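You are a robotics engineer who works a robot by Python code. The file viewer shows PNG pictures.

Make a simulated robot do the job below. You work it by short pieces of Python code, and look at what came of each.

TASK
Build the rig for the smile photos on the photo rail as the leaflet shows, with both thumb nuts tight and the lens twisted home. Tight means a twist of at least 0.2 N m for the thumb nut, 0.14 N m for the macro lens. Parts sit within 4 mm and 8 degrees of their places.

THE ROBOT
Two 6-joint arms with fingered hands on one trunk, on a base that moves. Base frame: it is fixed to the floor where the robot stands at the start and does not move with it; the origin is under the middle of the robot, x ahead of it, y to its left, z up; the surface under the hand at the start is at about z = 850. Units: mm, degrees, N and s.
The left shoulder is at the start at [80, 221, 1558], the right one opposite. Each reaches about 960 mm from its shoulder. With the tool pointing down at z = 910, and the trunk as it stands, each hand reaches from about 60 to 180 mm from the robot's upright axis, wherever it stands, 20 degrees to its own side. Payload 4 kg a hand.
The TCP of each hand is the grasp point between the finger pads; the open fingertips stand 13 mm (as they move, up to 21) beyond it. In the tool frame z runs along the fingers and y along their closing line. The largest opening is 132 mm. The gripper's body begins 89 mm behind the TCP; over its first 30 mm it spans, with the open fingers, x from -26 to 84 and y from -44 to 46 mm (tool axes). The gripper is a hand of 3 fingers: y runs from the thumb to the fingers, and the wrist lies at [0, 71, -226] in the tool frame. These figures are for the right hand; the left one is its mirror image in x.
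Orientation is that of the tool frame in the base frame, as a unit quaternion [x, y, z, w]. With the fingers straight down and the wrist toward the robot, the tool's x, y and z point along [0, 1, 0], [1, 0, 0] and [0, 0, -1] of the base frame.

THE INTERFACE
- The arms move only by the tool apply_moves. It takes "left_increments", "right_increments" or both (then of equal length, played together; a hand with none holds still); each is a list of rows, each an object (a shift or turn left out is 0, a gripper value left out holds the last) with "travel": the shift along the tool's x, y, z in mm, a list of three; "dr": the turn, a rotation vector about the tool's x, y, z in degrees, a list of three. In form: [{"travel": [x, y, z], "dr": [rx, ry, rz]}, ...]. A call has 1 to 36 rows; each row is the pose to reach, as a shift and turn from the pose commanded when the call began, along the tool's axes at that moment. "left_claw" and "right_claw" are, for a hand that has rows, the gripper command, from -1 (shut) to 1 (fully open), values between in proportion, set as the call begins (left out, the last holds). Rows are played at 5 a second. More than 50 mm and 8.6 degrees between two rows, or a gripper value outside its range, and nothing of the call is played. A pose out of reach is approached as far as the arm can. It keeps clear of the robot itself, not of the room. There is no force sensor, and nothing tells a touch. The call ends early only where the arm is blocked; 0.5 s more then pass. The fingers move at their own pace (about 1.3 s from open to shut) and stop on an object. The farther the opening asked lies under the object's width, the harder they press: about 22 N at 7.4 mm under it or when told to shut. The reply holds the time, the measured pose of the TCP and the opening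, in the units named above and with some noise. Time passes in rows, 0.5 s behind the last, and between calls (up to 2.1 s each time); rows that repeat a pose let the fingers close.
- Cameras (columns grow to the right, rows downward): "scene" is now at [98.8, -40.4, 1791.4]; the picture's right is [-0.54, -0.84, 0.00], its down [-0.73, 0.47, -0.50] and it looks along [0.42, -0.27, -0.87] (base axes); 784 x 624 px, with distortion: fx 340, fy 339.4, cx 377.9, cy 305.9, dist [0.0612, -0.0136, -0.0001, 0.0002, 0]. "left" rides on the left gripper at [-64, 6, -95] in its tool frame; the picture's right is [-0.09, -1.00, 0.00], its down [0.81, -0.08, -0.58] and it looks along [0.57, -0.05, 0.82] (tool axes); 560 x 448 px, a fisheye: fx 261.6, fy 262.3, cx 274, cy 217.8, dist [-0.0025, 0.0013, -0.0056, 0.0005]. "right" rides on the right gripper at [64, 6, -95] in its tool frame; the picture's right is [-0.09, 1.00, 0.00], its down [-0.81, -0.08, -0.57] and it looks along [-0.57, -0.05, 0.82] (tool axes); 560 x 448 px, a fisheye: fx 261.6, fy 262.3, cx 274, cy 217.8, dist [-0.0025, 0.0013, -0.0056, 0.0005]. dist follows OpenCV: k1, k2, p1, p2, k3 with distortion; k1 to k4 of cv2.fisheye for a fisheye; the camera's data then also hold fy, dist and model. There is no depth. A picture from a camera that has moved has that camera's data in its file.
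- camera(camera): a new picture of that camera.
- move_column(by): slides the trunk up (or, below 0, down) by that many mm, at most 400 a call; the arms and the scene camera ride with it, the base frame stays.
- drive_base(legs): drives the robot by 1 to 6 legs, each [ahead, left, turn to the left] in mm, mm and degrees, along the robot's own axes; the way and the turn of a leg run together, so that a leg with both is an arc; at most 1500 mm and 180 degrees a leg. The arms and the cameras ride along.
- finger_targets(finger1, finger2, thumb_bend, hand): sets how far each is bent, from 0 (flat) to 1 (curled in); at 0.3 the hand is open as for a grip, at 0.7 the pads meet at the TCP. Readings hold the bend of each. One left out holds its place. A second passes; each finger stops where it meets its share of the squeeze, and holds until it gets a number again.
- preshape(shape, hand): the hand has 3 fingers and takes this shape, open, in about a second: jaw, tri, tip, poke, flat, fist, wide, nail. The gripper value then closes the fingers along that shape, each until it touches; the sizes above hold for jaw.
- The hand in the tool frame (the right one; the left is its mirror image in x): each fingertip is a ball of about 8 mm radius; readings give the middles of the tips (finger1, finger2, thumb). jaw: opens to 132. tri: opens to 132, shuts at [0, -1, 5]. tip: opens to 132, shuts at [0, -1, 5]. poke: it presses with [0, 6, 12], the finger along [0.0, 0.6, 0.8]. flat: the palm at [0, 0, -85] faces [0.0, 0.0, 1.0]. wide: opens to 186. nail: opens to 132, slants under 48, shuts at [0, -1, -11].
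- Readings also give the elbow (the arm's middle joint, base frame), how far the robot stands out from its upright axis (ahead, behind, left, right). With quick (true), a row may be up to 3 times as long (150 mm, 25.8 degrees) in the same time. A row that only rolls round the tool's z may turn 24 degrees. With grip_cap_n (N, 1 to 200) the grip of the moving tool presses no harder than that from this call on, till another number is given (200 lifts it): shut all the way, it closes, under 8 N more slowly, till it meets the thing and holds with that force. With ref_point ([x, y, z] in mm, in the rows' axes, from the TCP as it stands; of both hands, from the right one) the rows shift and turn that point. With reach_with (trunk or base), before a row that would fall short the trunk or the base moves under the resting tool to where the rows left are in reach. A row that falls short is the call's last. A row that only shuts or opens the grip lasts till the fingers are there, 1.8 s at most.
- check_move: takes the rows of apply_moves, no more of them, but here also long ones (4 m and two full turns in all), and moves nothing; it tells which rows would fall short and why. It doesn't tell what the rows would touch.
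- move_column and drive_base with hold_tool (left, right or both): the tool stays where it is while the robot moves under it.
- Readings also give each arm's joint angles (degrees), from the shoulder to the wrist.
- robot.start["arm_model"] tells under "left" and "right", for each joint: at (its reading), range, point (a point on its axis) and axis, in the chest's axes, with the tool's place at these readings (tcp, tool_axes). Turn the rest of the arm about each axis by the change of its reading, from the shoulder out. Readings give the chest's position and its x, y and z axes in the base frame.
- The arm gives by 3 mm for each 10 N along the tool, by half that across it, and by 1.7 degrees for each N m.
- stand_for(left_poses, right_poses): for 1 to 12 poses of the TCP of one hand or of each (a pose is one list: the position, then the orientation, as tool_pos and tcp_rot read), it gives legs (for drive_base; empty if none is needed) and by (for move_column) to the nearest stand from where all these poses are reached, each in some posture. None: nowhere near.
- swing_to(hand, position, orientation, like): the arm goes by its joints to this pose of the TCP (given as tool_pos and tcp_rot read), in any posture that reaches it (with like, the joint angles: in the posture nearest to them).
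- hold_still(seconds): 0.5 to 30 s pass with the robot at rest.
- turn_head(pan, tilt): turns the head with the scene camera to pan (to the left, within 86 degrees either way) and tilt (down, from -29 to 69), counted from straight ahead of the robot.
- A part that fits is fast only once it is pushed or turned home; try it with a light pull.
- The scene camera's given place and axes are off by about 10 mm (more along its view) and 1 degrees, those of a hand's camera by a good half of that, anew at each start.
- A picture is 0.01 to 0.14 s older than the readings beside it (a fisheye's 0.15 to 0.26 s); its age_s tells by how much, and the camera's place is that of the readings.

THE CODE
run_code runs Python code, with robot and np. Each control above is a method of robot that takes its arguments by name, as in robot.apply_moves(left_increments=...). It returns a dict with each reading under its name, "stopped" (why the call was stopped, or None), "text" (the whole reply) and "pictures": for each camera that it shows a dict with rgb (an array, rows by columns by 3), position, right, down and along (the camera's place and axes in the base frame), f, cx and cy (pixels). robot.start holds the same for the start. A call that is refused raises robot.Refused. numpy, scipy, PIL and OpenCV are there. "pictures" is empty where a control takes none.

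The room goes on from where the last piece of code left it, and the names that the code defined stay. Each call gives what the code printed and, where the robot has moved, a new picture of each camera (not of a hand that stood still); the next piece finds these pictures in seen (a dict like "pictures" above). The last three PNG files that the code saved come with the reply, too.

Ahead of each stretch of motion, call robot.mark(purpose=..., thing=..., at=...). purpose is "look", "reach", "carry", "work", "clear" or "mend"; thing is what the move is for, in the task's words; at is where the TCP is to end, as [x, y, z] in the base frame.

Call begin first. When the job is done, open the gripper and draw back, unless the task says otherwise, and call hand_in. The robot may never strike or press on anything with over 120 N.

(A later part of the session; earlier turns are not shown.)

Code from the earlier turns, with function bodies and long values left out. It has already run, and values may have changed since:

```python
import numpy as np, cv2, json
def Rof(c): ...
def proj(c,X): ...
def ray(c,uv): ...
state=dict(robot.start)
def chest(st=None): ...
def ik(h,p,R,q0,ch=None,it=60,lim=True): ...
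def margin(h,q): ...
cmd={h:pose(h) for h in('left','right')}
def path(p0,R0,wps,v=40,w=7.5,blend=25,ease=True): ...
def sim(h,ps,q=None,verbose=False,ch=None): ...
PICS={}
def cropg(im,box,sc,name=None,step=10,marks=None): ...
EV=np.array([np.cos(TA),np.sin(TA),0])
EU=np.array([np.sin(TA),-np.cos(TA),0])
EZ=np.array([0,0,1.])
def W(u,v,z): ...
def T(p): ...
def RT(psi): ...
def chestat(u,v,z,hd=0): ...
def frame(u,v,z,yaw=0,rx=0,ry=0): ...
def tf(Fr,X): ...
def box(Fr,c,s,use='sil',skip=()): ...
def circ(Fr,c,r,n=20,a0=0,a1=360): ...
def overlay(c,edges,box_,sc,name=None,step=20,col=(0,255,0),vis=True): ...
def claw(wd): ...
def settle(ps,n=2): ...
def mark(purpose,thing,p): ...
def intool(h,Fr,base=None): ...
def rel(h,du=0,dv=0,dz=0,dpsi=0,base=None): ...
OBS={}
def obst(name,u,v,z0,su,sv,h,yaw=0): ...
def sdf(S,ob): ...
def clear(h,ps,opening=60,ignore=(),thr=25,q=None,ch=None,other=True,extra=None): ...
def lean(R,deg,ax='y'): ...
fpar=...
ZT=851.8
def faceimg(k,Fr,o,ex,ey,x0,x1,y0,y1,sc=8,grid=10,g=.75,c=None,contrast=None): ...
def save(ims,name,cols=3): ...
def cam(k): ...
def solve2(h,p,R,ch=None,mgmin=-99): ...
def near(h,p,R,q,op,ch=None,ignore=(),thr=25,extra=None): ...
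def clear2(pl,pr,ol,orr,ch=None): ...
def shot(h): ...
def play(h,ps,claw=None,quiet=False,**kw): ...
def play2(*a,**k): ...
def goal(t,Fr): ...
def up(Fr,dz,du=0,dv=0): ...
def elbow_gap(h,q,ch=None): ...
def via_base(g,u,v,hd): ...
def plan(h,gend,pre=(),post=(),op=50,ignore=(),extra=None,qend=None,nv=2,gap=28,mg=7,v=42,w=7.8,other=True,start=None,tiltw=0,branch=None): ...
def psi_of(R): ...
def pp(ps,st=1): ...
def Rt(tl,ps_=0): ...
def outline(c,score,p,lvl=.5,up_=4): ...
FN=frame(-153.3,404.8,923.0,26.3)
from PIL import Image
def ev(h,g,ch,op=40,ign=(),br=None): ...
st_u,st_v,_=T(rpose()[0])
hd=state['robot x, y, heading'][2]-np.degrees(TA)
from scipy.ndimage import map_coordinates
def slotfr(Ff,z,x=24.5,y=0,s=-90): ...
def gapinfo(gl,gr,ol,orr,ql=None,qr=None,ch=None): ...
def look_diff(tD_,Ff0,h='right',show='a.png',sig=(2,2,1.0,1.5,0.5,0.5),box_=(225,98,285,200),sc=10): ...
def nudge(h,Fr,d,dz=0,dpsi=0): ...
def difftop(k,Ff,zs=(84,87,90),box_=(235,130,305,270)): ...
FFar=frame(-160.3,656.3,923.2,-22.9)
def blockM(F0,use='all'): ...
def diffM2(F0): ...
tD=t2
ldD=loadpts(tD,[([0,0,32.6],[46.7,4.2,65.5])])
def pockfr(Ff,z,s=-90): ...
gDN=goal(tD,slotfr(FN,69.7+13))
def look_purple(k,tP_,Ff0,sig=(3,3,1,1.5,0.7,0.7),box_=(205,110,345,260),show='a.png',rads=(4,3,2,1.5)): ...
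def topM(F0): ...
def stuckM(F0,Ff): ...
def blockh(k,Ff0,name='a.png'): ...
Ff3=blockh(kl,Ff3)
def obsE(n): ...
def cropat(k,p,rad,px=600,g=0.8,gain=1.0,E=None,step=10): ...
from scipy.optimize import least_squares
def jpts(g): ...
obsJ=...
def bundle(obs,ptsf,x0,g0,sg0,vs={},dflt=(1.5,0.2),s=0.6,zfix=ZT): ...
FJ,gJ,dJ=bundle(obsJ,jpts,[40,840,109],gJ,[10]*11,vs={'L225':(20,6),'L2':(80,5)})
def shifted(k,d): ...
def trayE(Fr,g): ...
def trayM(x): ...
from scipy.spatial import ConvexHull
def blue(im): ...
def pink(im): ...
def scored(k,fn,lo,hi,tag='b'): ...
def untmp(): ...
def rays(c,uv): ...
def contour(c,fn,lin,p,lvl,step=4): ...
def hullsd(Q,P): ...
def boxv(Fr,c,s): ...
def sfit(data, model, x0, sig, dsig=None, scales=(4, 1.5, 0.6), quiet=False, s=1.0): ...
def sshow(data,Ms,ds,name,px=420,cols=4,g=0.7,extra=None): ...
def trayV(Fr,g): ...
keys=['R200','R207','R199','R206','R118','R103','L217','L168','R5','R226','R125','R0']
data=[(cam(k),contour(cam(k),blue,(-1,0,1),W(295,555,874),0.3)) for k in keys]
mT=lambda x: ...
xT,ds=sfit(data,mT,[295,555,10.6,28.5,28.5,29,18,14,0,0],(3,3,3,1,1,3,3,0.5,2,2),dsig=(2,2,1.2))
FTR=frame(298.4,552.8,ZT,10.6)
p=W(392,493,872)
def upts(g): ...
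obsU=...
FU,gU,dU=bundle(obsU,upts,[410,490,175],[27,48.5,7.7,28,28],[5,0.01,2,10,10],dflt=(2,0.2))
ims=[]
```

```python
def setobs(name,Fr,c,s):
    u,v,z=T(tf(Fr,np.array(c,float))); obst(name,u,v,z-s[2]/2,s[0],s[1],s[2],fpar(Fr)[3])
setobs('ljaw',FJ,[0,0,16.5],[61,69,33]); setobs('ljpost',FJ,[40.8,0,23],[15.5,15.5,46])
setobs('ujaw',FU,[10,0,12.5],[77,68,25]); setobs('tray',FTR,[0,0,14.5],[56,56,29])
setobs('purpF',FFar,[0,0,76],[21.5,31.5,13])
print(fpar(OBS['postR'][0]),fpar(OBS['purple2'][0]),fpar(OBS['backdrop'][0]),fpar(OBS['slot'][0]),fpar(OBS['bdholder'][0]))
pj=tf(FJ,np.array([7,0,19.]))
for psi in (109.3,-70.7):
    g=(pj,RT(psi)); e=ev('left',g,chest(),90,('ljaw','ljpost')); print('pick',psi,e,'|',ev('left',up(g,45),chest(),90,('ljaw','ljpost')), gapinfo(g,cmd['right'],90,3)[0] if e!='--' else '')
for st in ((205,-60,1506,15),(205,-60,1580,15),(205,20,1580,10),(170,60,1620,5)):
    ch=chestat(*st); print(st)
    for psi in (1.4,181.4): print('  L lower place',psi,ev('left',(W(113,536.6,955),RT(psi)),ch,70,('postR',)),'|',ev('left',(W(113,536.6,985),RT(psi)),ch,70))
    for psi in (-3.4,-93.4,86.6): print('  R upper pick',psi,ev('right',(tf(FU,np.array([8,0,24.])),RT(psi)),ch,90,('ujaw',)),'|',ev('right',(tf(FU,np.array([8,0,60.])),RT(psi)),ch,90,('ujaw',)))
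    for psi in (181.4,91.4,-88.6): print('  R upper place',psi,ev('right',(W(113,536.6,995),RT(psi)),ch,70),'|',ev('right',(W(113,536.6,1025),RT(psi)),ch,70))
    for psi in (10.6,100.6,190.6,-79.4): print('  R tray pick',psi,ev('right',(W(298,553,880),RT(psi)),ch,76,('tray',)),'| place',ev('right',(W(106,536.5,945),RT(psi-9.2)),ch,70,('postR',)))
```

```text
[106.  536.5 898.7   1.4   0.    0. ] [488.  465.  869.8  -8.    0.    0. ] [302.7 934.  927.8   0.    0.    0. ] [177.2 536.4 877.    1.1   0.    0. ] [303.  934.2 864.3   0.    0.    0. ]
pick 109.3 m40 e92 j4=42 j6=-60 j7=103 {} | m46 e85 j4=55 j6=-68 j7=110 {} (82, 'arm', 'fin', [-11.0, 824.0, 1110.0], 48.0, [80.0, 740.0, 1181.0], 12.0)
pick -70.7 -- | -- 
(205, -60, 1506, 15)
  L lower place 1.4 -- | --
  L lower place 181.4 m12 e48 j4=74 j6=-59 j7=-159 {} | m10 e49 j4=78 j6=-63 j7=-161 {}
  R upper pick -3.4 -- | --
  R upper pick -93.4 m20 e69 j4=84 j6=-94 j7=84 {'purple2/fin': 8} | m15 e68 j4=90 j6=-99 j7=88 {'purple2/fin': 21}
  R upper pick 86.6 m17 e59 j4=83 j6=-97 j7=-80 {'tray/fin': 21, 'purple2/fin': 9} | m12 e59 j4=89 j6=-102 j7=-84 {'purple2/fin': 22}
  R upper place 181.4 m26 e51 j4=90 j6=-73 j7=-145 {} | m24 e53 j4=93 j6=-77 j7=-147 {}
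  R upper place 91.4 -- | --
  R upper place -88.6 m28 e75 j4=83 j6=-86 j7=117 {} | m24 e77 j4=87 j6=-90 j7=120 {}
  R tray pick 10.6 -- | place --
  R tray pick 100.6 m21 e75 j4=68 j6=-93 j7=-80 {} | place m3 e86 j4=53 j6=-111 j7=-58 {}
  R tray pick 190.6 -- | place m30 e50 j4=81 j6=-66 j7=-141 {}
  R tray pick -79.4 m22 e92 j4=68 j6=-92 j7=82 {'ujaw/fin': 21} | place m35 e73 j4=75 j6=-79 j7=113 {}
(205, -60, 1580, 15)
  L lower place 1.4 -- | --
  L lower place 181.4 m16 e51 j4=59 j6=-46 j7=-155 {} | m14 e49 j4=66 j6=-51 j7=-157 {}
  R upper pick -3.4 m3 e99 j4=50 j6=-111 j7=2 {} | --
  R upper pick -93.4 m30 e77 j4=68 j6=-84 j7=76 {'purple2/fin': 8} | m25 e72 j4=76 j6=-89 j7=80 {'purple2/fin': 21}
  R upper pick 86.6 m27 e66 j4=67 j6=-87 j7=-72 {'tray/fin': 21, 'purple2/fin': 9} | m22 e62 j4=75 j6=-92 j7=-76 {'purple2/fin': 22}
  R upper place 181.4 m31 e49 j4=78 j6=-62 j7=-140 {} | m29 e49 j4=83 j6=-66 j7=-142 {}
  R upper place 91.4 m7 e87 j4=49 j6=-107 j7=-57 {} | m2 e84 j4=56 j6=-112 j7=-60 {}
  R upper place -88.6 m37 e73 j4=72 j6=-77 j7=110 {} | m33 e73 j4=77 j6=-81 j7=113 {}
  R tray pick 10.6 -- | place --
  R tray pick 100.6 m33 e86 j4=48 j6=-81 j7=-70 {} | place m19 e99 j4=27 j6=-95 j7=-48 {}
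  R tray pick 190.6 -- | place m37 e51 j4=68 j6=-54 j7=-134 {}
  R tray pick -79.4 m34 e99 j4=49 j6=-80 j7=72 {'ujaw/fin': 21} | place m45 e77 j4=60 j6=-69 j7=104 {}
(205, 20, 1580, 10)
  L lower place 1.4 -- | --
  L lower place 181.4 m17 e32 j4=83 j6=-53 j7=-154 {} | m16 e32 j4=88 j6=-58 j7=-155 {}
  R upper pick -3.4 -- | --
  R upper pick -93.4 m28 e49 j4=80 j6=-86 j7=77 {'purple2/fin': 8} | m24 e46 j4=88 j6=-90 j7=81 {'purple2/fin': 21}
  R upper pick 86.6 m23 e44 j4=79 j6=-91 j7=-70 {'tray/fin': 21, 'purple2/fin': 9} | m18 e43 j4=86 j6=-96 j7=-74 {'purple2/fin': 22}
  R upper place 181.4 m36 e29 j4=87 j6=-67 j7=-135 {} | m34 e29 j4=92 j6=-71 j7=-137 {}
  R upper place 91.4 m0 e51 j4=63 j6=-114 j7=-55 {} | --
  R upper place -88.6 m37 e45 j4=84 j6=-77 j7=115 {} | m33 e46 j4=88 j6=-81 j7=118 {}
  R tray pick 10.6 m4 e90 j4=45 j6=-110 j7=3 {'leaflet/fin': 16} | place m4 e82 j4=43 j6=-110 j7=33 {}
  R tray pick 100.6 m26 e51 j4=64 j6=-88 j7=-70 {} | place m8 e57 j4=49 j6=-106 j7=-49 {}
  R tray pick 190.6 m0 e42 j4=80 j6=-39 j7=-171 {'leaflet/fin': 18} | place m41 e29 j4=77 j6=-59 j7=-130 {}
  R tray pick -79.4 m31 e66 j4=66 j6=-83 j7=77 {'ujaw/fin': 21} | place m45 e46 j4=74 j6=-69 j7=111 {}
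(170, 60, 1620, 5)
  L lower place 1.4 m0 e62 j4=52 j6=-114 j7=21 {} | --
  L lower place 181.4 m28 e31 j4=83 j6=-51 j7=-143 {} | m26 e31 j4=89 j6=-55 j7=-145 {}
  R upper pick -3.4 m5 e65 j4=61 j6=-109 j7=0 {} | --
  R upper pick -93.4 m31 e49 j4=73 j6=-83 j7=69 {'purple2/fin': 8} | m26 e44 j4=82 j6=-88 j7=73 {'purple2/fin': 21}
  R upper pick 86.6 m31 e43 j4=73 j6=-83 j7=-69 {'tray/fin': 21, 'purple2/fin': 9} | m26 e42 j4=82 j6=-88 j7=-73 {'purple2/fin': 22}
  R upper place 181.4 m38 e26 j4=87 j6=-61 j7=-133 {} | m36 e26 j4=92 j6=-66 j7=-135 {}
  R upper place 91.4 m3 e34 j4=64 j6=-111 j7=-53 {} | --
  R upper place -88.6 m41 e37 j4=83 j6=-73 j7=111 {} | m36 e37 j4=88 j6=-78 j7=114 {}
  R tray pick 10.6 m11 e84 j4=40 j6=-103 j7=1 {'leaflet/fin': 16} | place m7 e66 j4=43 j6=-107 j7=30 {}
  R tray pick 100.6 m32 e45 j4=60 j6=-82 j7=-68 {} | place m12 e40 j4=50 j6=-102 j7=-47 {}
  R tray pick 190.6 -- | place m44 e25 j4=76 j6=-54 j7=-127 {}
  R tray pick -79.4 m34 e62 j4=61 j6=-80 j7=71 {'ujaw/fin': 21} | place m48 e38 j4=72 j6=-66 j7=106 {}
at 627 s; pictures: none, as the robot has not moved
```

```python
for ly in (8,11,14,18):
    R=lean(RT(-70.7),ly,'y'); g=(pj,R); e=ev('left',g,chest(),90,('ljaw','ljpost'))
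    print('pick',ly,(R[:,2]@np.c_[EU,EV,EZ]).round(2),e,'|',ev('left',up(g,45),chest(),90,('ljaw','ljpost')), gapinfo(g,cmd['right'],90,3)[0] if e!='--' else '')
gDNs=goal(tD,slotfr(FN,24))
for st in ((205,-60,1506,15),(205,-60,1550,15),(205,-60,1590,15),(260,-60,1570,15),(230,-30,1590,15)):
    ch=chestat(*st); print(st)
    print('  diff',ev('right',gDN,ch,3),'|',ev('right',gDNs,ch,3,('flashN',)))
    for psi,lx in ((172,0),(172,6),(-8,0),(-8,-6)): print('  p2 pick',psi,lx,ev('right',(W(488,465,885),lean(RT(psi),lx,'x')),ch,50,('purple2',)),'| place',ev('right',(W(-153,405,1008),lean(RT(psi+34.3),lx,'x')),ch,30,('flashN',)))
    print('  L lower place',ev('left',(W(113,536.6,955),lean(RT(181.4),12,'y')),ch,70,('postR',)),'|',ev('left',(W(113,536.6,985),lean(RT(181.4),12,'y')),ch,70))
    for psi,lx,ly in ((-3.4,0,0),(-3.4,-4,0),(-93.4,0,6),(-93.4,0,-6)): 
        R=lean(lean(RT(psi),lx,'x'),ly,'y'); R2=lean(lean(RT(psi+184.8),lx,'x'),ly,'y')
        print('  R upper',psi,lx,ly,ev('right',(tf(FU,np.array([8,0,22.])),R),ch,90,('ujaw','purple2')),'|',ev('right',(tf(FU,np.array([8,0,52.])),R),ch,90,('ujaw','purple2')),'|| place',ev('right',(W(113,536.6,1020),R2),ch,70))
```

```text
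pick 8 [-0.1  0.1 -1. ] -- | m14 e99 j4=16 j6=-92 j7=-38 {} 
pick 11 [-0.1  0.2 -1. ] -- | m19 e94 j4=28 j6=-95 j7=-39 {} 
pick 14 [-0.1  0.2 -1. ] -- | m18 e86 j4=33 j6=-96 j7=-38 {} 
pick 18 [-0.1  0.3 -0.9] -- | m17 e77 j4=38 j6=-97 j7=-36 {} 
(205, -60, 1506, 15)
  diff m24 e71 j4=64 j6=-90 j7=121 {} | m32 e69 j4=56 j6=-82 j7=117 {}
  p2 pick 172 0 -- | place m31 e41 j4=65 j6=-67 j7=-140 {}
  p2 pick 172 6 m1 e23 j4=102 j6=-45 j7=170 {} | place m34 e31 j4=69 j6=-64 j7=-137 {}
  p2 pick -8 0 -- | place --
  p2 pick -8 -6 -- | place --
  L lower place m8 e52 j4=76 j6=-55 j7=-163 {} | m8 e53 j4=81 j6=-60 j7=-163 {}
  R upper -3.4 0 0 -- | -- || place m25 e52 j4=93 j6=-77 j7=-146 {}
  R upper -3.4 -4 0 -- | -- || place m23 e58 j4=90 j6=-79 j7=-148 {}
  R upper -93.4 0 6 m24 e60 j4=88 j6=-90 j7=80 {} | m20 e59 j4=93 j6=-94 j7=83 {} || place --
  R upper -93.4 0 -6 m16 e80 j4=79 j6=-98 j7=87 {} | m13 e79 j4=84 j6=-101 j7=91 {} || place --
(205, -60, 1550, 15)
  diff m30 e69 j4=58 j6=-84 j7=118 {} | m40 e71 j4=47 j6=-74 j7=113 {}
  p2 pick 172 0 m0 e37 j4=92 j6=-46 j7=171 {} | place m35 e41 j4=57 j6=-60 j7=-136 {}
  p2 pick 172 6 m2 e27 j4=94 j6=-38 j7=169 {} | place m38 e31 j4=62 j6=-57 j7=-133 {}
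  p2 pick -8 0 -- | place --
  p2 pick -8 -6 -- | place --
  L lower place m8 e53 j4=68 j6=-48 j7=-163 {} | m8 e52 j4=74 j6=-53 j7=-163 {}
  R upper -3.4 0 0 -- | -- || place m27 e50 j4=87 j6=-70 j7=-144 {}
  R upper -3.4 -4 0 -- | -- || place m26 e55 j4=85 j6=-73 j7=-145 {}
  R upper -93.4 0 6 m30 e63 j4=79 j6=-84 j7=75 {} | m26 e60 j4=85 j6=-88 j7=79 {} || place --
  R upper -93.4 0 -6 m23 e84 j4=69 j6=-91 j7=82 {} | m18 e81 j4=76 j6=-96 j7=86 {} || place m0 e73 j4=66 j6=-114 j7=-60 {}
(205, -60, 1590, 15)
  diff m36 e70 j4=51 j6=-78 j7=115 {} | m33 e76 j4=35 j6=-66 j7=109 {}
  p2 pick 172 0 m1 e42 j4=84 j6=-39 j7=170 {} | place m39 e44 j4=48 j6=-53 j7=-132 {}
  p2 pick 172 6 m4 e32 j4=85 j6=-31 j7=167 {} | place m43 e33 j4=53 j6=-51 j7=-128 {}
  p2 pick -8 0 m2 e99 j4=54 j6=-112 j7=-4 {} | place --
  p2 pick -8 -6 m4 e93 j4=63 j6=-110 j7=-4 {} | place --
  L lower place m7 e56 j4=59 j6=-40 j7=-164 {} | m8 e53 j4=66 j6=-46 j7=-163 {}
  R upper -3.4 0 0 m6 e99 j4=45 j6=-108 j7=2 {} | -- || place m30 e49 j4=81 j6=-64 j7=-141 {}
  R upper -3.4 -4 0 m7 e99 j4=52 j6=-107 j7=2 {} | m0 e92 j4=61 j6=-114 j7=2 {} || place m28 e55 j4=79 j6=-67 j7=-143 {}
  R upper -93.4 0 6 m35 e68 j4=70 j6=-79 j7=70 {} | m31 e64 j4=77 j6=-83 j7=74 {} || place m5 e99 j4=44 j6=-109 j7=-60 {}
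  R upper -93.4 0 -6 m29 e92 j4=59 j6=-85 j7=77 {} | m24 e86 j4=67 j6=-90 j7=81 {} || place m6 e74 j4=59 j6=-108 j7=-56 {}
(260, -60, 1570, 15)
  diff m27 e88 j4=29 j6=-69 j7=113 {} | --
  p2 pick 172 0 -- | place m21 e65 j4=23 j6=-46 j7=-123 {}
  p2 pick 172 6 -- | place m33 e51 j4=35 j6=-48 j7=-121 {}
  p2 pick -8 0 -- | place --
  p2 pick -8 -6 m0 e80 j4=70 j6=-114 j7=2 {} | place --
  L lower place -- | m0 e59 j4=72 j6=-51 j7=-171 {}
  R upper -3.4 0 0 m2 e99 j4=51 j6=-112 j7=9 {} | -- || place m35 e53 j4=76 j6=-67 j7=-136 {}
  R upper -3.4 -4 0 m3 e89 j4=58 j6=-111 j7=9 {} | -- || place m33 e59 j4=73 j6=-69 j7=-138 {}
  R upper -93.4 0 6 m37 e58 j4=76 j6=-77 j7=79 {} | m33 e56 j4=82 j6=-81 j7=83 {} || place m7 e99 j4=28 j6=-107 j7=-54 {}
  R upper -93.4 0 -6 m30 e79 j4=66 j6=-84 j7=86 {} | m25 e75 j4=73 j6=-89 j7=89 {} || place m5 e84 j4=50 j6=-109 j7=-51 {}
(230, -30, 1590, 15)
  diff m39 e65 j4=49 j6=-75 j7=118 {} | m30 e72 j4=32 j6=-63 j7=111 {}
  p2 pick 172 0 -- | place m42 e41 j4=44 j6=-53 j7=-127 {}
  p2 pick 172 6 -- | place m47 e31 j4=49 j6=-52 j7=-123 {}
  p2 pick -8 0 -- | place --
  p2 pick -8 -6 m2 e73 j4=71 j6=-112 j7=-2 {} | place --
  L lower place m4 e47 j4=69 j6=-44 j7=-167 {} | m5 e46 j4=75 j6=-49 j7=-166 {}
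  R upper -3.4 0 0 m3 e89 j4=55 j6=-111 j7=5 {} | -- || place m34 e41 j4=83 j6=-67 j7=-137 {}
  R upper -3.4 -4 0 m4 e80 j4=61 j6=-110 j7=5 {} | -- || place m32 e46 j4=81 j6=-69 j7=-139 {}
  R upper -93.4 0 6 m36 e53 j4=76 j6=-78 j7=73 {} | m32 e50 j4=83 j6=-82 j7=77 {} || place m1 e88 j4=47 j6=-113 j7=-58 {}
  R upper -93.4 0 -6 m29 e72 j4=67 j6=-85 j7=81 {} | m25 e68 j4=74 j6=-89 j7=84 {} || place m3 e65 j4=61 j6=-111 j7=-53 {}
at 627 s; pictures: none, as the robot has not moved
```

```python
print(state['trunk travel left (down, up)'])
for z in (1470,1450,1430):
  ch=chestat(st_u,st_v,z,hd)
  R=lean(RT(-70.7),11,'y'); g=(pj,R); print(z,ev('left',g,ch,90,('ljaw','ljpost')),'|',ev('left',up(g,45),ch,90,('ljaw','ljpost')))
R_=lambda psi,lx=0,ly=0: lean(lean(RT(psi),lx,'x'),ly,'y')
TK={'dH':('right',gDN),'dS':('right',gDNs),
 'pP':('right',(W(488,465,885),R_(-8,-7))),'pL':('right',(W(488,465,905),R_(-8,-7))),
 'pS':('right',(W(-153,405,1005),R_(206.3,-7))),'pH':('right',(W(-153,405,1040),R_(206.3,-7))),
 'tP':('right',(W(298,553,878),R_(-79.4))),'tH':('right',(W(106,536.5,972),R_(-88.6))),
 'lS':('left',(W(113,536.6,953),R_(181.4,0,11))),'lH':('left',(W(113,536.6,985),R_(181.4,0,11))),
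 'uP':('right',(W(403,490,874),R_(-3.4,-3))),'uL':('right',(W(403,490,895),R_(-3.4,-3))),
 'uS':('right',(W(113,536.6,990),R_(181.4,-3))),'uH':('right',(W(113,536.6,1020),R_(181.4,-3)))}
ch0=chestat(205,-60,1590,15); Q0={n:[q for q in solve2(h,g[0],g[1],ch0) if q[5]<0] for n,(h,g) in TK.items()}
Q0={n:(q[0] if q else Q0[n[0]+'P'][0]) for n,q in Q0.items()}
def mgs(st,names):
    ch=chestat(*st); out={}
    for n in names:
        h,g=TK[n]; q,e=ik(h,g[0],g[1],Q0[n],ch,it=25,lim=False)
        out[n]=min(margin(h,q),(q[3]-22)*0.7,(elbow_gap(h,q,ch)-17)*0.7)-e
    return out
from scipy.optimize import minimize
def best(names,x0,fix=None):
    f=lambda x:-min(mgs((x[0],x[1],x[2],x[3]),names).values())
    o=minimize(f,x0,method='Nelder-Mead',options=dict(maxfev=220,initial_simplex=np.array([x0]+[np.array(x0)+d for d in np.diag([30,30,30,6])])))
    print(o.x.round(0),{k:round(float(v),1) for k,v in mgs(o.x,names).items()}); return o.x
xs=best(list(TK),[205,-60,1600,15])
```

```text
[-759.0, 81.0]
1470 m18 e89 j4=30 j6=-96 j7=-39 {} | m9 e80 j4=46 j6=-105 j7=-46 {}
1450 m13 e84 j4=38 j6=-101 j7=-42 {} | m5 e78 j4=51 j6=-109 j7=-48 {}
1430 m9 e81 j4=45 j6=-105 j7=-45 {} | m3 e77 j4=55 j6=-111 j7=-51 {}
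[ 187.  -12. 1663.   22.] {'dH': 21.2, 'dS': 17.7, 'pP': 17.8, 'pL': 13.4, 'pS': 16.3, 'pH': 13.0, 'tP': 12.9, 'tH': 29.9, 'lS': 13.0, 'lH': 12.9, 'uP': 16.4, 'uL': 13.0, 'uS': 18.5, 'uH': 18.0}
at 627 s; pictures: none, as the robot has not moved
```

```python
def best3(names,x0,z=1584):
    f=lambda x:-min(mgs((x[0],x[1],z,x[2]),names).values())
    o=minimize(f,x0,method='Nelder-Mead',options=dict(maxfev=200,initial_simplex=np.array([x0]+[np.array(x0)+d for d in np.diag([30,30,8])])))
    print(o.x.round(0),{k:round(float(v),1) for k,v in mgs((o.x[0],o.x[1],z,o.x[2]),names).items()}); return o.x
xs=best3(list(TK),[200,-70,15])
xs=best3([n for n in TK if n not in('pL','uL')],[200,-70,15])
for st in ((200,-80,1584,15),(200,-90,1584,15),(190,-75,1584,10),(180,-80,1584,10),(200,-100,1584,20)):
    print(st,{k:round(float(v),1) for k,v in mgs(st,list(TK)).items()})
```

```text
[ 38. -71.  15.] {'dH': 18.4, 'dS': 19.5, 'pP': 14.2, 'pL': 9.2, 'pS': 8.4, 'pH': 8.7, 'tP': 7.6, 'tH': 28.1, 'lS': 7.7, 'lH': 16.3, 'uP': 9.5, 'uL': 7.6, 'uS': 8.5, 'uH': 7.6}
[ 76. -76.  16.] {'dH': 21.4, 'dS': 23.1, 'pP': 11.0, 'pS': 11.0, 'pH': 11.3, 'tP': 10.9, 'tH': 31.0, 'lS': 10.9, 'lH': 18.5, 'uP': 10.9, 'uS': 13.5, 'uH': 12.3}
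(200, -80, 1584, 15) {'dH': 19.0, 'dS': 7.2, 'pP': 5.6, 'pL': 1.6, 'pS': 10.6, 'pH': 17.7, 'tP': 11.5, 'tH': 27.5, 'lS': 8.8, 'lH': 8.8, 'uP': 8.2, 'uL': 3.1, 'uS': 29.3, 'uH': 27.2}
(200, -90, 1584, 15) {'dH': 17.0, 'dS': 3.3, 'pP': 6.4, 'pL': 2.3, 'pS': 8.1, 'pH': 15.9, 'tP': 7.5, 'tH': 25.5, 'lS': 8.4, 'lH': 8.5, 'uP': 9.8, 'uL': 4.4, 'uS': 28.9, 'uH': 26.9}
(190, -75, 1584, 10) {'dH': 16.2, 'dS': 1.4, 'pP': 6.6, 'pL': 2.5, 'pS': 6.9, 'pH': 15.2, 'tP': 6.4, 'tH': 24.8, 'lS': 10.8, 'lH': 10.6, 'uP': 10.2, 'uL': 4.7, 'uS': 29.0, 'uH': 26.9}
(180, -80, 1584, 10) {'dH': 17.9, 'dS': 5.1, 'pP': 7.4, 'pL': 3.2, 'pS': 9.9, 'pH': 17.2, 'tP': 3.9, 'tH': 24.7, 'lS': 12.2, 'lH': 11.9, 'uP': 11.3, 'uL': 5.5, 'uS': 27.6, 'uH': 25.6}
(200, -100, 1584, 20) {'dH': 21.4, 'dS': 11.0, 'pP': 6.2, 'pL': 2.1, 'pS': 14.2, 'pH': 20.4, 'tP': 10.4, 'tH': 27.9, 'lS': 7.5, 'lH': 7.7, 'uP': 8.8, 'uL': 3.6, 'uS': 27.6, 'uH': 25.7}
at 627 s; pictures: none, as the robot has not moved
```

```python
for st in ((110,-72,1584,17),(130,-75,1584,18),(90,-72,1584,17)):
    print(st,{k:round(float(v),1) for k,v in mgs(st,list(TK)).items()})
stN=(105,-72,17); zN=1584; chN=chestat(105,-72,zN,17)
for n,(h,g) in TK.items():
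    print(n,ev(h,g,chN,50))
print(state['stands out'])
for (u,v,z,psi) in ((-150,200,1080,-120),(-100,180,1080,-120),(-180,230,1120,-130),(-120,230,1100,-150),(-200,170,1050,-130)):
    g=(W(u,v,z),R_(psi,0,11)); e=ev('left',g,chN,70)
    if e!='--':
        gF_=via_base(g,*stN)
        print((u,v,z,psi),e,[gapinfo(g,TK[n][1],70,30,ch=chN)[0][0] for n in ('dH','dS','pS','pH','tH')],'at F',T(gF_[0]).round(0),psi_of(gF_[1]))
    else: print((u,v,z,psi),e)
```

```text
(110, -72, 1584, 17) {'dH': 24.1, 'dS': 25.5, 'pP': 8.2, 'pL': 4.1, 'pS': 13.4, 'pH': 13.4, 'tP': 14.9, 'tH': 33.4, 'lS': 15.3, 'lH': 21.9, 'uP': 8.2, 'uL': 3.3, 'uS': 18.0, 'uH': 16.6}
(130, -75, 1584, 18) {'dH': 25.9, 'dS': 28.8, 'pP': 7.2, 'pL': 3.2, 'pS': 16.6, 'pH': 16.5, 'tP': 15.6, 'tH': 34.9, 'lS': 15.3, 'lH': 19.0, 'uP': 7.5, 'uL': 2.7, 'uS': 20.3, 'uH': 18.8}
(90, -72, 1584, 17) {'dH': 22.3, 'dS': 23.4, 'pP': 9.4, 'pL': 5.2, 'pS': 11.5, 'pH': 11.7, 'tP': 14.0, 'tH': 31.7, 'lS': 12.8, 'lH': 19.9, 'uP': 9.1, 'uL': 4.1, 'uS': 15.3, 'uH': 14.0}
dH m23 e53 j4=77 j6=-91 j7=114 {}
dS m32 e52 j4=68 j6=-82 j7=110 {'flashN/fin': -2}
pP m8 e99 j4=55 j6=-106 j7=-16 {'purple2/fin': 8}
pL m4 e99 j4=60 j6=-110 j7=-17 {'purple2/fin': 10}
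pS m24 e35 j4=71 j6=-65 j7=-147 {'flashN/fin': -2}
pH m22 e35 j4=77 j6=-70 j7=-149 {}
tP m29 e99 j4=43 j6=-85 j7=62 {'ujaw/fin': 23, 'tray/fin': -3}
tH m32 e78 j4=73 j6=-82 j7=99 {}
lS m24 e58 j4=43 j6=-36 j7=-147 {'postR/fin': 19}
lH m22 e53 j4=52 j6=-43 j7=-149 {}
uP m8 e99 j4=46 j6=-106 j7=-9 {'ujaw/fin': -9}
uL m3 e99 j4=53 j6=-111 j7=-10 {'ujaw/fin': 3}
uS m17 e55 j4=86 j6=-61 j7=-154 {}
uH m15 e55 j4=90 j6=-66 j7=-156 {}
[553.0, 290.0, 293.0, 304.0]
(-150, 200, 1080, -120) m10 e78 j4=136 j6=-80 j7=-112 {} [116, 121, 83, 85, 225] at F [-107.  538. 1080.] -128.8
(-100, 180, 1080, -120) m10 e99 j4=136 j6=-89 j7=-98 {} [81, 82, 74, 70, 186] at F [ -61.  511. 1080.] -128.8
(-180, 230, 1120, -130) m7 e55 j4=139 j6=-79 j7=-135 {} [114, 109, 59, 58, 271] at F [-132.  572. 1120.] -138.8
(-120, 230, 1100, -150) m9 e67 j4=137 j6=-72 j7=-144 {} [87, 76, 41, 47, 236] at F [ -73.  563. 1100.] -158.8
(-200, 170, 1050, -130) m12 e44 j4=134 j6=-60 j7=-139 {} [176, 175, 126, 137, 289] at F [-161.  516. 1050.] -138.8
at 627 s; pictures: none, as the robot has not moved
```

```python
stN=(95,-72,17); zN=1584; chN=chestat(95,-72,zN,17)
RJ=R_(-70.7,0,11)
gJH=(tf(FJ,np.array([7,0,19.]))+W(0,0,48),RJ)
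qe=[q for q in solve2('left',*gJH) if q[5]<0][0]; print(qe.round(0))
gRW=(W(300,625,1170),Rt(14,-85)); print(ev('right',gRW,chest(),3))
prr=path(*cmd['right'],[(W(210,660,1160),Rt(13,-96)),gRW],v=18,w=6,blend=40)
m=clear('right',prr,3,extra=ldD,thr=60,other=False)
pll=plan('left',gJH,pre=[rel('left',dz=28)],post=[up(gJH,25)],op=88,qend=qe,other=False,gap=28)
m=clear('left',pll,88,thr=35,other=False); print([int(margin('left',q)) for q in sim('left',pll)[1]])
pp(pll,3)
n=len(pll); pr_=prr+[prr[-1]]*(n-len(prr)); clear2(pll,pr_,88,3)
```

```text
[-32.  45.   0.  30. -35. -97. -40.]
--
right rows 14 margin 0.0 err 80.5 near {('leaflet', 'load'): (56, 6)} qend [  23.   -1.    0.  147.   59. -115.  112.]
plan 2s 34 [(-162, 662, 1027), (-147, 675, 1041), (-126, 693, 1043), (-103, 713, 1042), (-82, 733, 1034), (-65, 750, 1023), (-50, 764, 1015), (-33, 778, 1005), (-11, 799, 984), (14, 826, 956), (33, 844, 943), (38, 847, 919)]
left rows 34 margin 6.9 err 0.0 near {('flashF', 'fin'): (29, 0), ('diffF', 'fin'): (26, 0), ('purpF', 'fin'): (31, 0), ('ljaw', 'fin'): (24, 33)} qend [-32.  45.   0.  30. -35. -97. -40.]
[19, 21, 20, 19, 18, 16, 15, 14, 13, 12, 11, 10, 9, 9, 8, 8, 7, 7, 7, 7, 6, 6, 7, 7, 7, 7, 8, 8, 9, 10, 10, 11, 14, 18]
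0 [-162.  662. 1027.] [-0.1 -0.1 -1. ] 157.1
3 [-147.  675. 1041.] [-0.3 -0.1 -1. ] 142.5
6 [-126.  693. 1043.] [-0.5 -0.  -0.9] 125.1
9 [-103.  713. 1042.] [-0.6  0.1 -0.8] 105.7
12 [ -82.  733. 1034.] [-0.7  0.3 -0.7] 81.5
15 [ -65.  750. 1023.] [-0.6  0.5 -0.6] 52.0
18 [ -50.  764. 1015.] [-0.5  0.6 -0.6] 20.4
21 [ -33.  778. 1005.] [-0.3  0.7 -0.6] -8.8
24 [-11. 799. 984.] [-0.2  0.7 -0.7] -31.6
27 [ 14. 826. 956.] [-0.1  0.5 -0.8] -48.3
30 [ 33. 844. 943.] [-0.1  0.3 -0.9] -62.7
33 [ 38. 847. 919.] [-0.1  0.2 -1. ] -70.7
arm gap 130 at 20
at 627 s; pictures: none, as the robot has not moved
```

```python
ch2=chestat(st_u,st_v,1470,hd)
gJ=(tf(FJ,np.array([7,0,19.])),RJ); qJ=[q for q in solve2('left',gJ[0],gJ[1],ch2) if q[5]<0][0]
for (u,v,z,psi,t) in ((260,650,1100,-106,12),(260,650,1080,-100,6),(280,640,1060,-106,8),(240,660,1110,-110,12),(250,630,1060,-95,10),(220,650,1080,-100,10)):
    g=(W(u,v,z),Rt(t,psi)); e=ev('right',g,chest(),3)
    if e=='--': print((u,v,z,psi),e); continue
    g2=up(g,-36); q=[q for q in solve2('right',*g) if q[5]<0][0]
    P=np.c_[ldD[:,:3]@g2[1].T+g2[0],ldD[:,3]]
    print((u,v,z,psi),e,near('right',g2[0],g2[1],q,3,ch2,thr=70),'load',min((int(sdf(P,o).min()),k) for k,o in OBS.items()),'gap',gapinfo(gJ,g2,88,3,qJ,q,ch2)[0][:3],min(gapinfo(p,g,88,3,ql,q)[0][0] for p,ql in list(zip(pll,sim('left',pll)[1]))[::3]))
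```

```text
(260, 650, 1100, -106) m6 e33 j4=140 j6=-102 j7=116 {} {'leaflet/fin': 56} load (14, 'leaflet') gap (103, 'arm', 'fin') 81
(260, 650, 1080, -100) m6 e38 j4=134 j6=-108 j7=114 {} {'leaflet/hand': 51, 'leaflet/fin': 45} load (8, 'leaflet') gap (107, 'arm', 'fin') 85
(280, 640, 1060, -106) m11 e27 j4=135 j6=-102 j7=111 {} {'leaflet/hand': 57, 'leaflet/fin': 45} load (6, 'leaflet') gap (133, 'arm', 'fin') 110
(240, 660, 1110, -110) m6 e38 j4=140 j6=-99 j7=123 {} {'leaflet/fin': 52} load (10, 'leaflet') gap (80, 'arm', 'fin') 57
(250, 630, 1060, -95) m10 e31 j4=136 j6=-104 j7=106 {} {'leaflet/hand': 66, 'leaflet/fin': 51} load (14, 'leaflet') gap (114, 'arm', 'fin') 95
(220, 650, 1080, -100) m10 e40 j4=136 j6=-100 j7=117 {} {'leaflet/hand': 59, 'leaflet/fin': 44} load (18, 'leaflet') gap (72, 'arm', 'fin') 52
at 627 s; pictures: none, as the robot has not moved
```

```python
for (u,v,z,psi,t) in ((235,610,1080,-100,8),(230,615,1090,-100,8),(220,610,1090,-100,8),(240,620,1095,-100,6),(225,600,1075,-95,8),(215,600,1080,-95,10)):
    g=(W(u,v,z),Rt(t,psi)); e=ev('right',g,chest(),3)
    if e=='--': print((u,v,z,psi),e); continue
    g2=up(g,-36); q=[q for q in solve2('right',*g) if q[5]<0][0]
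    P=np.c_[ldD[:,:3]@g2[1].T+g2[0],ldD[:,3]]
    print((u,v,z,psi),e,near('right',g2[0],g2[1],q,3,ch2,thr=70),'load',min((int(sdf(P,o).min()),k) for k,o in OBS.items()),'gap',gapinfo(gJ,g2,88,3,qJ,q,ch2)[0][:3],min(gapinfo(p,g,88,3,ql,q)[0][0] for p,ql in list(zip(pll,sim('left',pll)[1]))[::3]))
```

```text
(235, 610, 1080, -100) m5 e34 j4=141 j6=-103 j7=115 {} {} load (41, 'leaflet') gap (100, 'arm', 'fin') 82
(230, 615, 1090, -100) m5 e36 j4=141 j6=-104 j7=118 {} {} load (43, 'leaflet') gap (91, 'arm', 'fin') 72
(220, 610, 1090, -100) m4 e39 j4=142 j6=-103 j7=119 {} {} load (50, 'leaflet') gap (83, 'arm', 'fin') 67
(240, 620, 1095, -100) m6 e36 j4=140 j6=-108 j7=119 {} {} load (41, 'leaflet') gap (96, 'arm', 'fin') 75
(225, 600, 1075, -95) m5 e36 j4=141 j6=-104 j7=113 {} {} load (51, 'leaflet') gap (97, 'arm', 'fin') 83
(215, 600, 1080, -95) m4 e39 j4=142 j6=-101 j7=114 {} {} load (56, 'leaflet') gap (87, 'arm', 'fin') 75
at 627 s; pictures: none, as the robot has not moved
```

```python
gRW=(W(232,606,1068),Rt(8,-98)); print(ev('right',gRW,chest(),3))
prr=path(*cmd['right'],[(W(170,650,1110),Rt(10,-102)),gRW],v=16,w=6,blend=40)
m=clear('right',prr,3,extra=ldD,thr=60,other=False)
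lift=[rel('left',dz=8),rel('left',dz=22)]
plA=lift+pll[1:3]; plB=settle(pll[3:],2)
pr_=prr+[prr[-1]]*(len(plA)+len(plB)-len(prr)); print(len(plA),len(plB),[T(p).round(0).tolist() for p,_ in plA])
clear2(plA+plB,pr_,88,3)
t=play2(plA+plB,pr_,check=True,pad=True)
```

```text
m6 e34 j4=140 j6=-102 j7=113 {}
right rows 14 margin 6.9 err 0.0 near {('leaflet', 'load'): (57, 11)} qend [   6.  -18.    0.  140.   40. -102.  113.]
4 33 [[-162.0, 662.0, 1022.0], [-162.0, 662.0, 1036.0], [-159.0, 665.0, 1042.0], [-153.0, 670.0, 1041.0]]
arm gap 87 at 24
L [6.9 0. ] R [6.9 0. ] 37
every row is in reach
left fingertips at the last pose, as now bent (base frame): [[777.0, -310.0, 912.0], [801.0, -310.0, 917.0], [788.0, -304.0, 916.0]]
right fingertips at the last pose, as now bent (base frame): [[506.0, -425.0, 1064.0], [485.0, -413.0, 1060.0], [503.0, -404.0, 1063.0]]
at 627 s; pictures: scene
```

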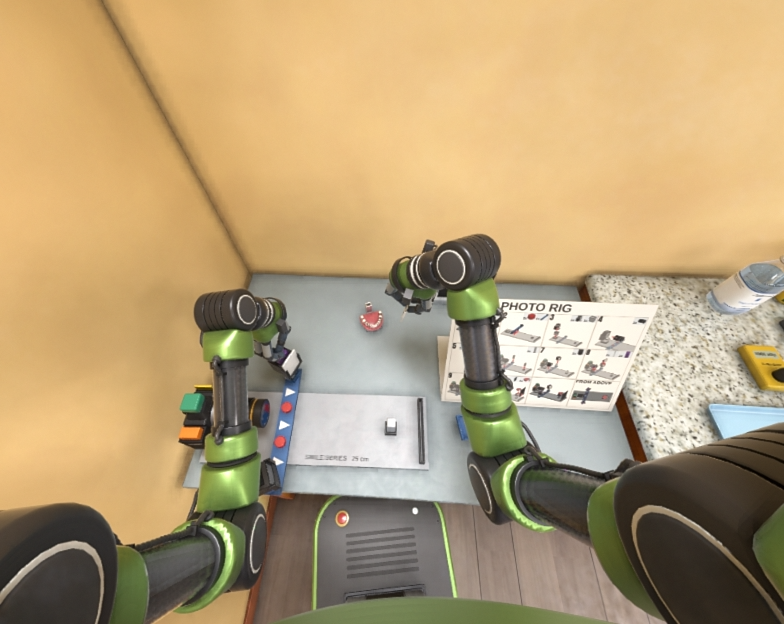

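```python
plB=settle(pll[1:],2); pr_=prr+[prr[-1]]*(len(plB)-len(prr)); print(len(plB))
g_=clear2(plB,pr_,88,3); assert g_>50
mark('clear','far purple block',lift[-1][0])
play('left',lift,quiet=True)
kl=shot('left'); kA=kl
mark('reach','lower jaw model',gJ[0])
r=play2(plB,pr_,cl=claw(88),pad=True)
kl=shot('left')
Ff3=blockh(kA,Ff3,'b.png')
```

```text
35
arm gap 87 at 22
L258
left t 635.8 pos [ 788.  -306.8  918.1] d_cmd [-1.9  0.9 -0.7] rot_err [-0.1  0.1 -0. ] w 88.5 stopped None q [-32.1  41.2   0.   36.8 -35.1 -99.7 -42. ]
right t 635.8 pos [ 497.2 -412.  1067.1] d_cmd [-2.4  2.  -0.9] rot_err [-0.2 -0.  -0.2] w 1.0 stopped None q [   5.4  -19.4    0.   141.5   39.5 -101.6  113.4]
L259
n,med px [(75, 0.13)]
x [-0.7 -1.1  1.1  0.2 -0.2  0.2]
sd [0.2 0.3 0.3 0.2 0.3 0.3]
pose [-161.4  656.9  925.3  -23.2   -0.8   -0.3] in hand [  1.9 -12.8 109.7]
at 636 s; pictures: scene, right, left, b.png
```

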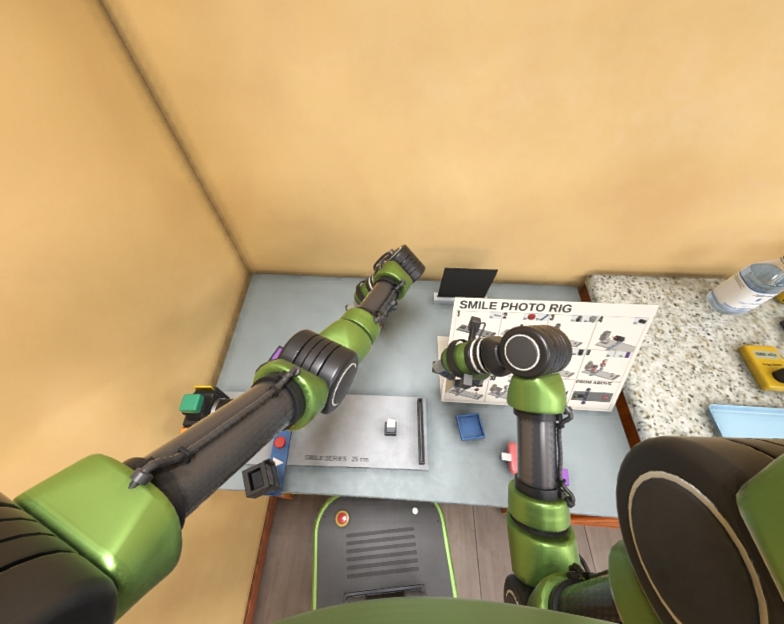

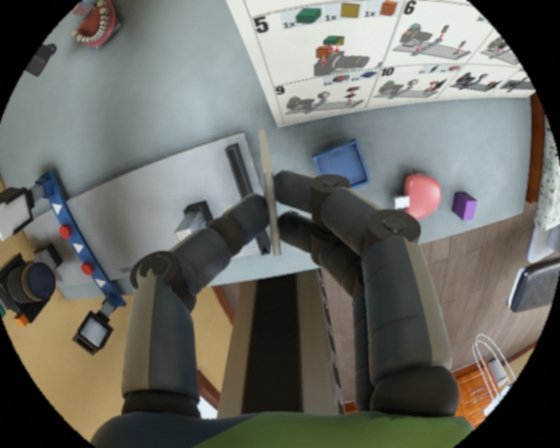

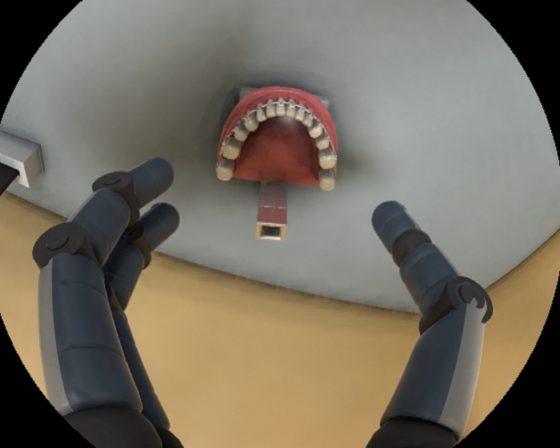

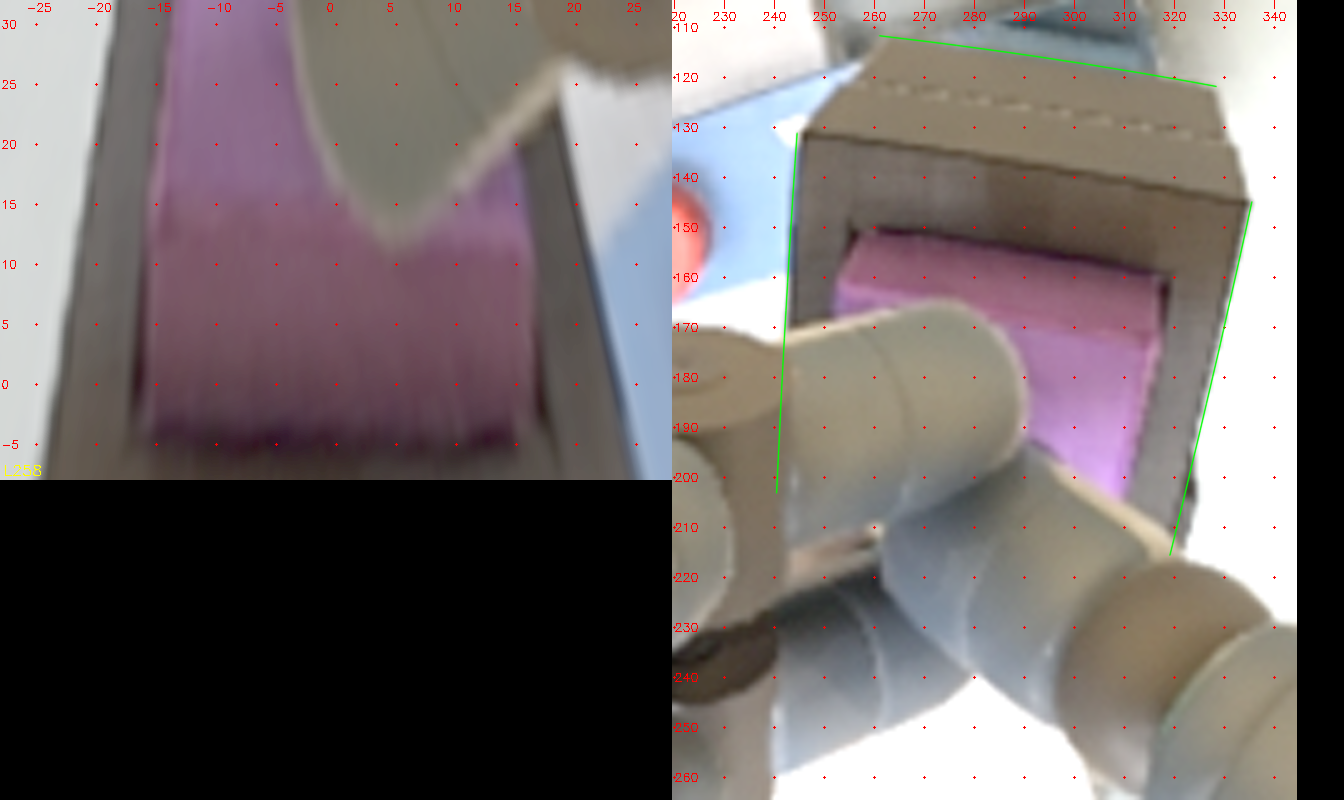

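```python
def jawE(Fr,g=None):
    f,fh,px,s,zt,mx,my,mz,nx,ny,nz=gJ if g is None else g
    E=box(Fr,[0,0,fh/2],[2*f,2*f,fh],'all')+box(Fr,[px,0,(zt+8)/2],[2*s,2*s,zt-8],'all')
    for p in ((mx,my,mz),(mx,-my,mz),(nx,ny,nz),(nx,-ny,nz)): E+=circ(Fr,p,2.5,8)
    return E
c=cam(kl)
save([cropg((255*(c['rgb']/255.)**0.7).astype(np.uint8),(205,75,350,250),6),overlay(c,jawE(FJ),(205,75,350,250),6,step=10)],'a.png',cols=2)
```

```text
Traceback (most recent call last):
  File "code445", line 7, in <module>
    save([cropg((255*(c['rgb']/255.)**0.7).astype(np.uint8),(205,75,350,250),6),overlay(c,jawE(FJ),(205,75,350,250),6,step=10)],'a.png',cols=2)
                                                                                          ~~~~^^^^
  File "code445", line 2, in jawE
    f,fh,px,s,zt,mx,my,mz,nx,ny,nz=gJ if g is None else g
    ^^^^^^^^^^^^^^^^^^^^^^^^^^^^^^
ValueError: not enough values to unpack (expected 11, got 2)
at 636 s; pictures: none, as the robot has not moved
```

```python
JG=np.array([24.1,7.2,40.8,7.7,46.0,13.1,27.6,32.1,-0.7,24.4,32.2])
def jawE(Fr,g=None):
    f,fh,px,s,zt,mx,my,mz,nx,ny,nz=JG if g is None else g
    E=box(Fr,[0,0,fh/2],[2*f,2*f,fh],'all')+box(Fr,[px,0,(zt+8)/2],[2*s,2*s,zt-8],'all')
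    for p in ((mx,my,mz),(mx,-my,mz),(nx,ny,nz),(nx,-ny,nz)): E+=circ(Fr,p,2.5,8)
    return E
save([cropg((255*(c['rgb']/255.)**0.7).astype(np.uint8),(205,75,350,250),6),overlay(c,jawE(FJ),(205,75,350,250),6,step=10)],'a.png',cols=2)
```

```text
at 636 s; pictures: a.png
```

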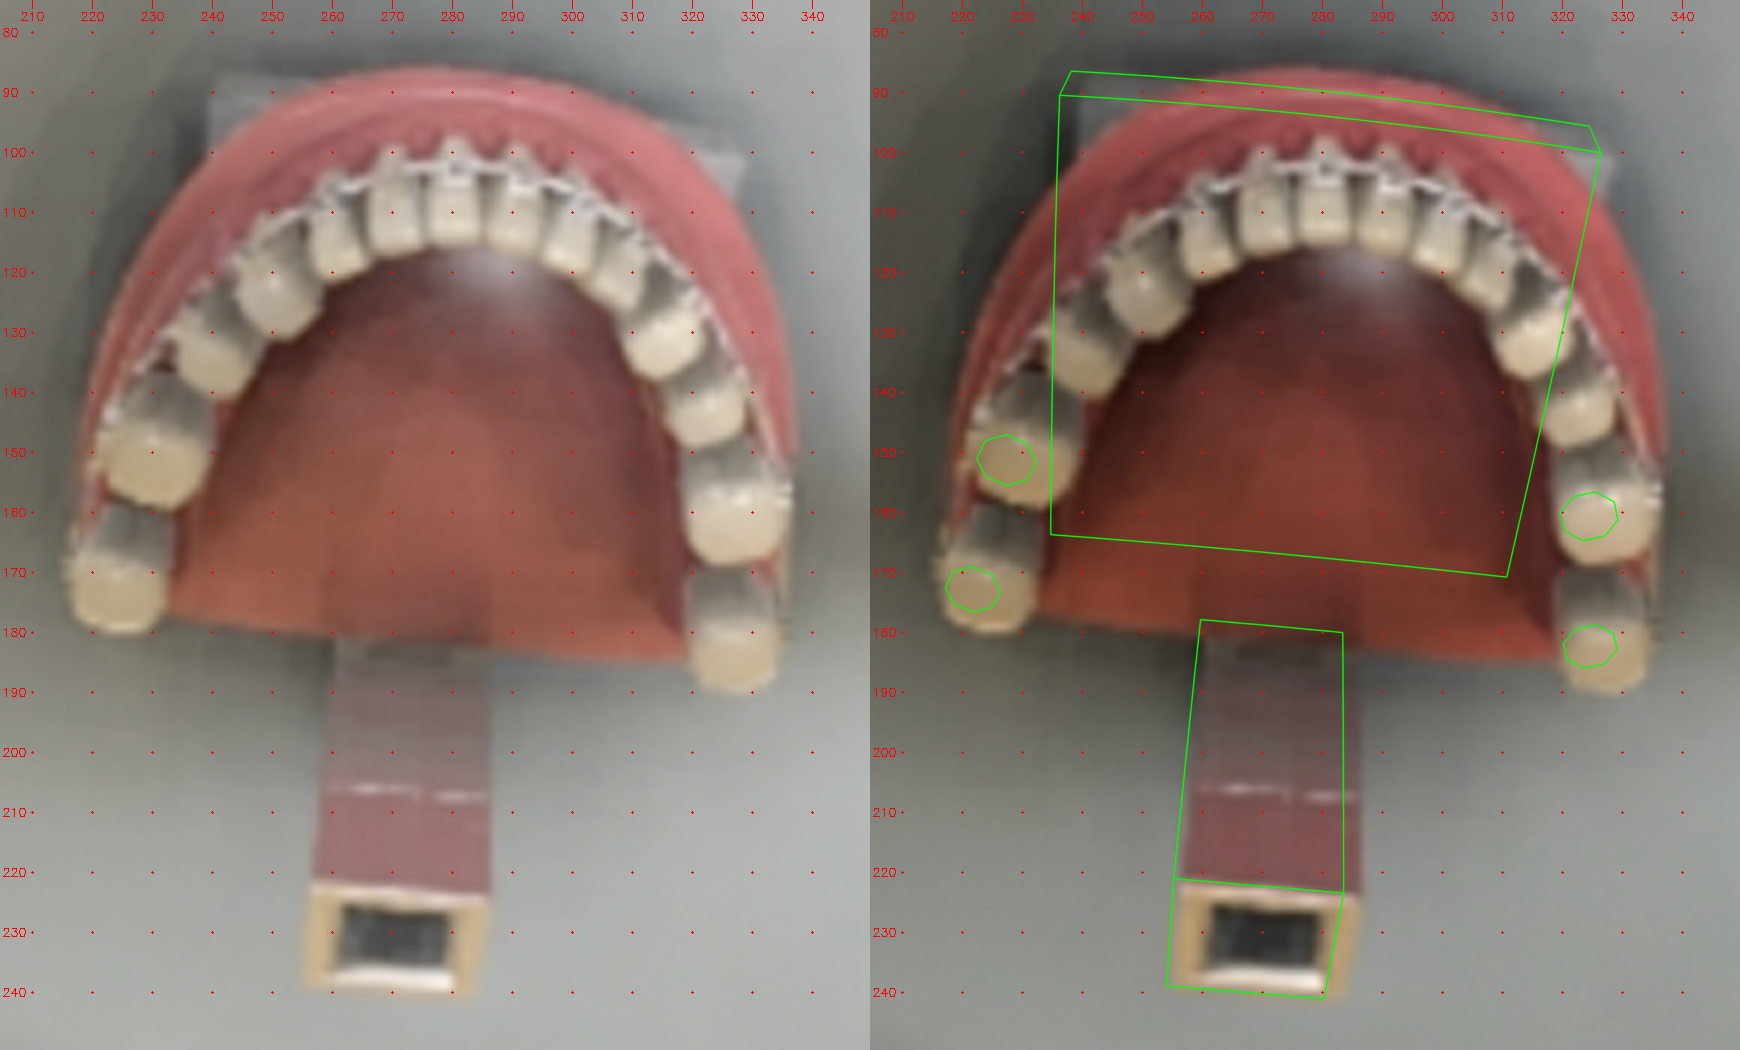

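```python
obsJ['L259']=dict(Ml=(326.5,183),Mr=(224.5,173),Nl=(327,161),Nr=(230,152),Pfl=(286.7,223.6),Pfr=(256.4,221.3),Pbl=(283.7,241.3),Pbr=(254.7,239.2),FLt=(329,100.7),FLb=(326.7,96),FRt=(239,91),FRb=(241.3,86.5))
FJ,JG,dJ=bundle(obsJ,jpts,[40,840,109],JG,[10]*11,vs={'L225':(20,6),'L2':(80,5),'L259':(0.1,0.02)})
print(); print(state['left_fingertips'])
tJ=intool('left',FJ,PICS[kl]['base']); print(tJ)
c=cam(kl); Image.fromarray(faceimg(kl,FJ,[0,0,13],[1,0,0],[0,1,0],-45,60,-45,45,sc=7,grid=10,g=0.8)).save('a.png')
```

```text
rms 0.74
[ 39.2 839.8 109.3  24.    7.3  40.9   7.8  46.1  13.1  27.5  32.2  -0.6  24.4  32.3]
[0.2 0.3 0.2 0.2 0.3 0.4 0.1 0.3 0.3 0.2 0.3 0.2 0.2 0.3]
L2 [-23.2 -47.5   6.3] [ 2.1  1.2 -1.7]; R12 [ 1.   0.8 -0.4] [-0.1 -0.1  0.1]; R250 [ 0.7 -0.2 -0.4] [-0.1  0.1 -0. ]; L253 [ 0.2  0.1 -0. ] [-0. -0. -0.]; L21 [0.9 1.1 1.1] [-0.1 -0.  -0. ]; L20 [ 1.6  0.8 -0.5] [ 0.1  0.1 -0. ]; R8 [ 1.3 -0.7  1.1] [-0.   0.   0.1]; L22 [ 0.1 -0.7 -0.5] [-0.   0.1  0. ]; L225 [ 0.9 -8.2 -3.3] [-1.  -1.7  0.8]; L259 [-0. -0.  0.] [ 0. -0.  0.]; 
[[-11.7, 51.6, 5.0], [12.0, 51.1, 5.8], [0.2, -53.9, 3.4]]
(array([-18.1,  -0. ,  64.9]), array([[ 1. ,  0. ,  0.2],
       [ 0. , -1. ,  0. ],
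       [ 0.2, -0. , -1. ]]))
at 636 s; pictures: a.png
```

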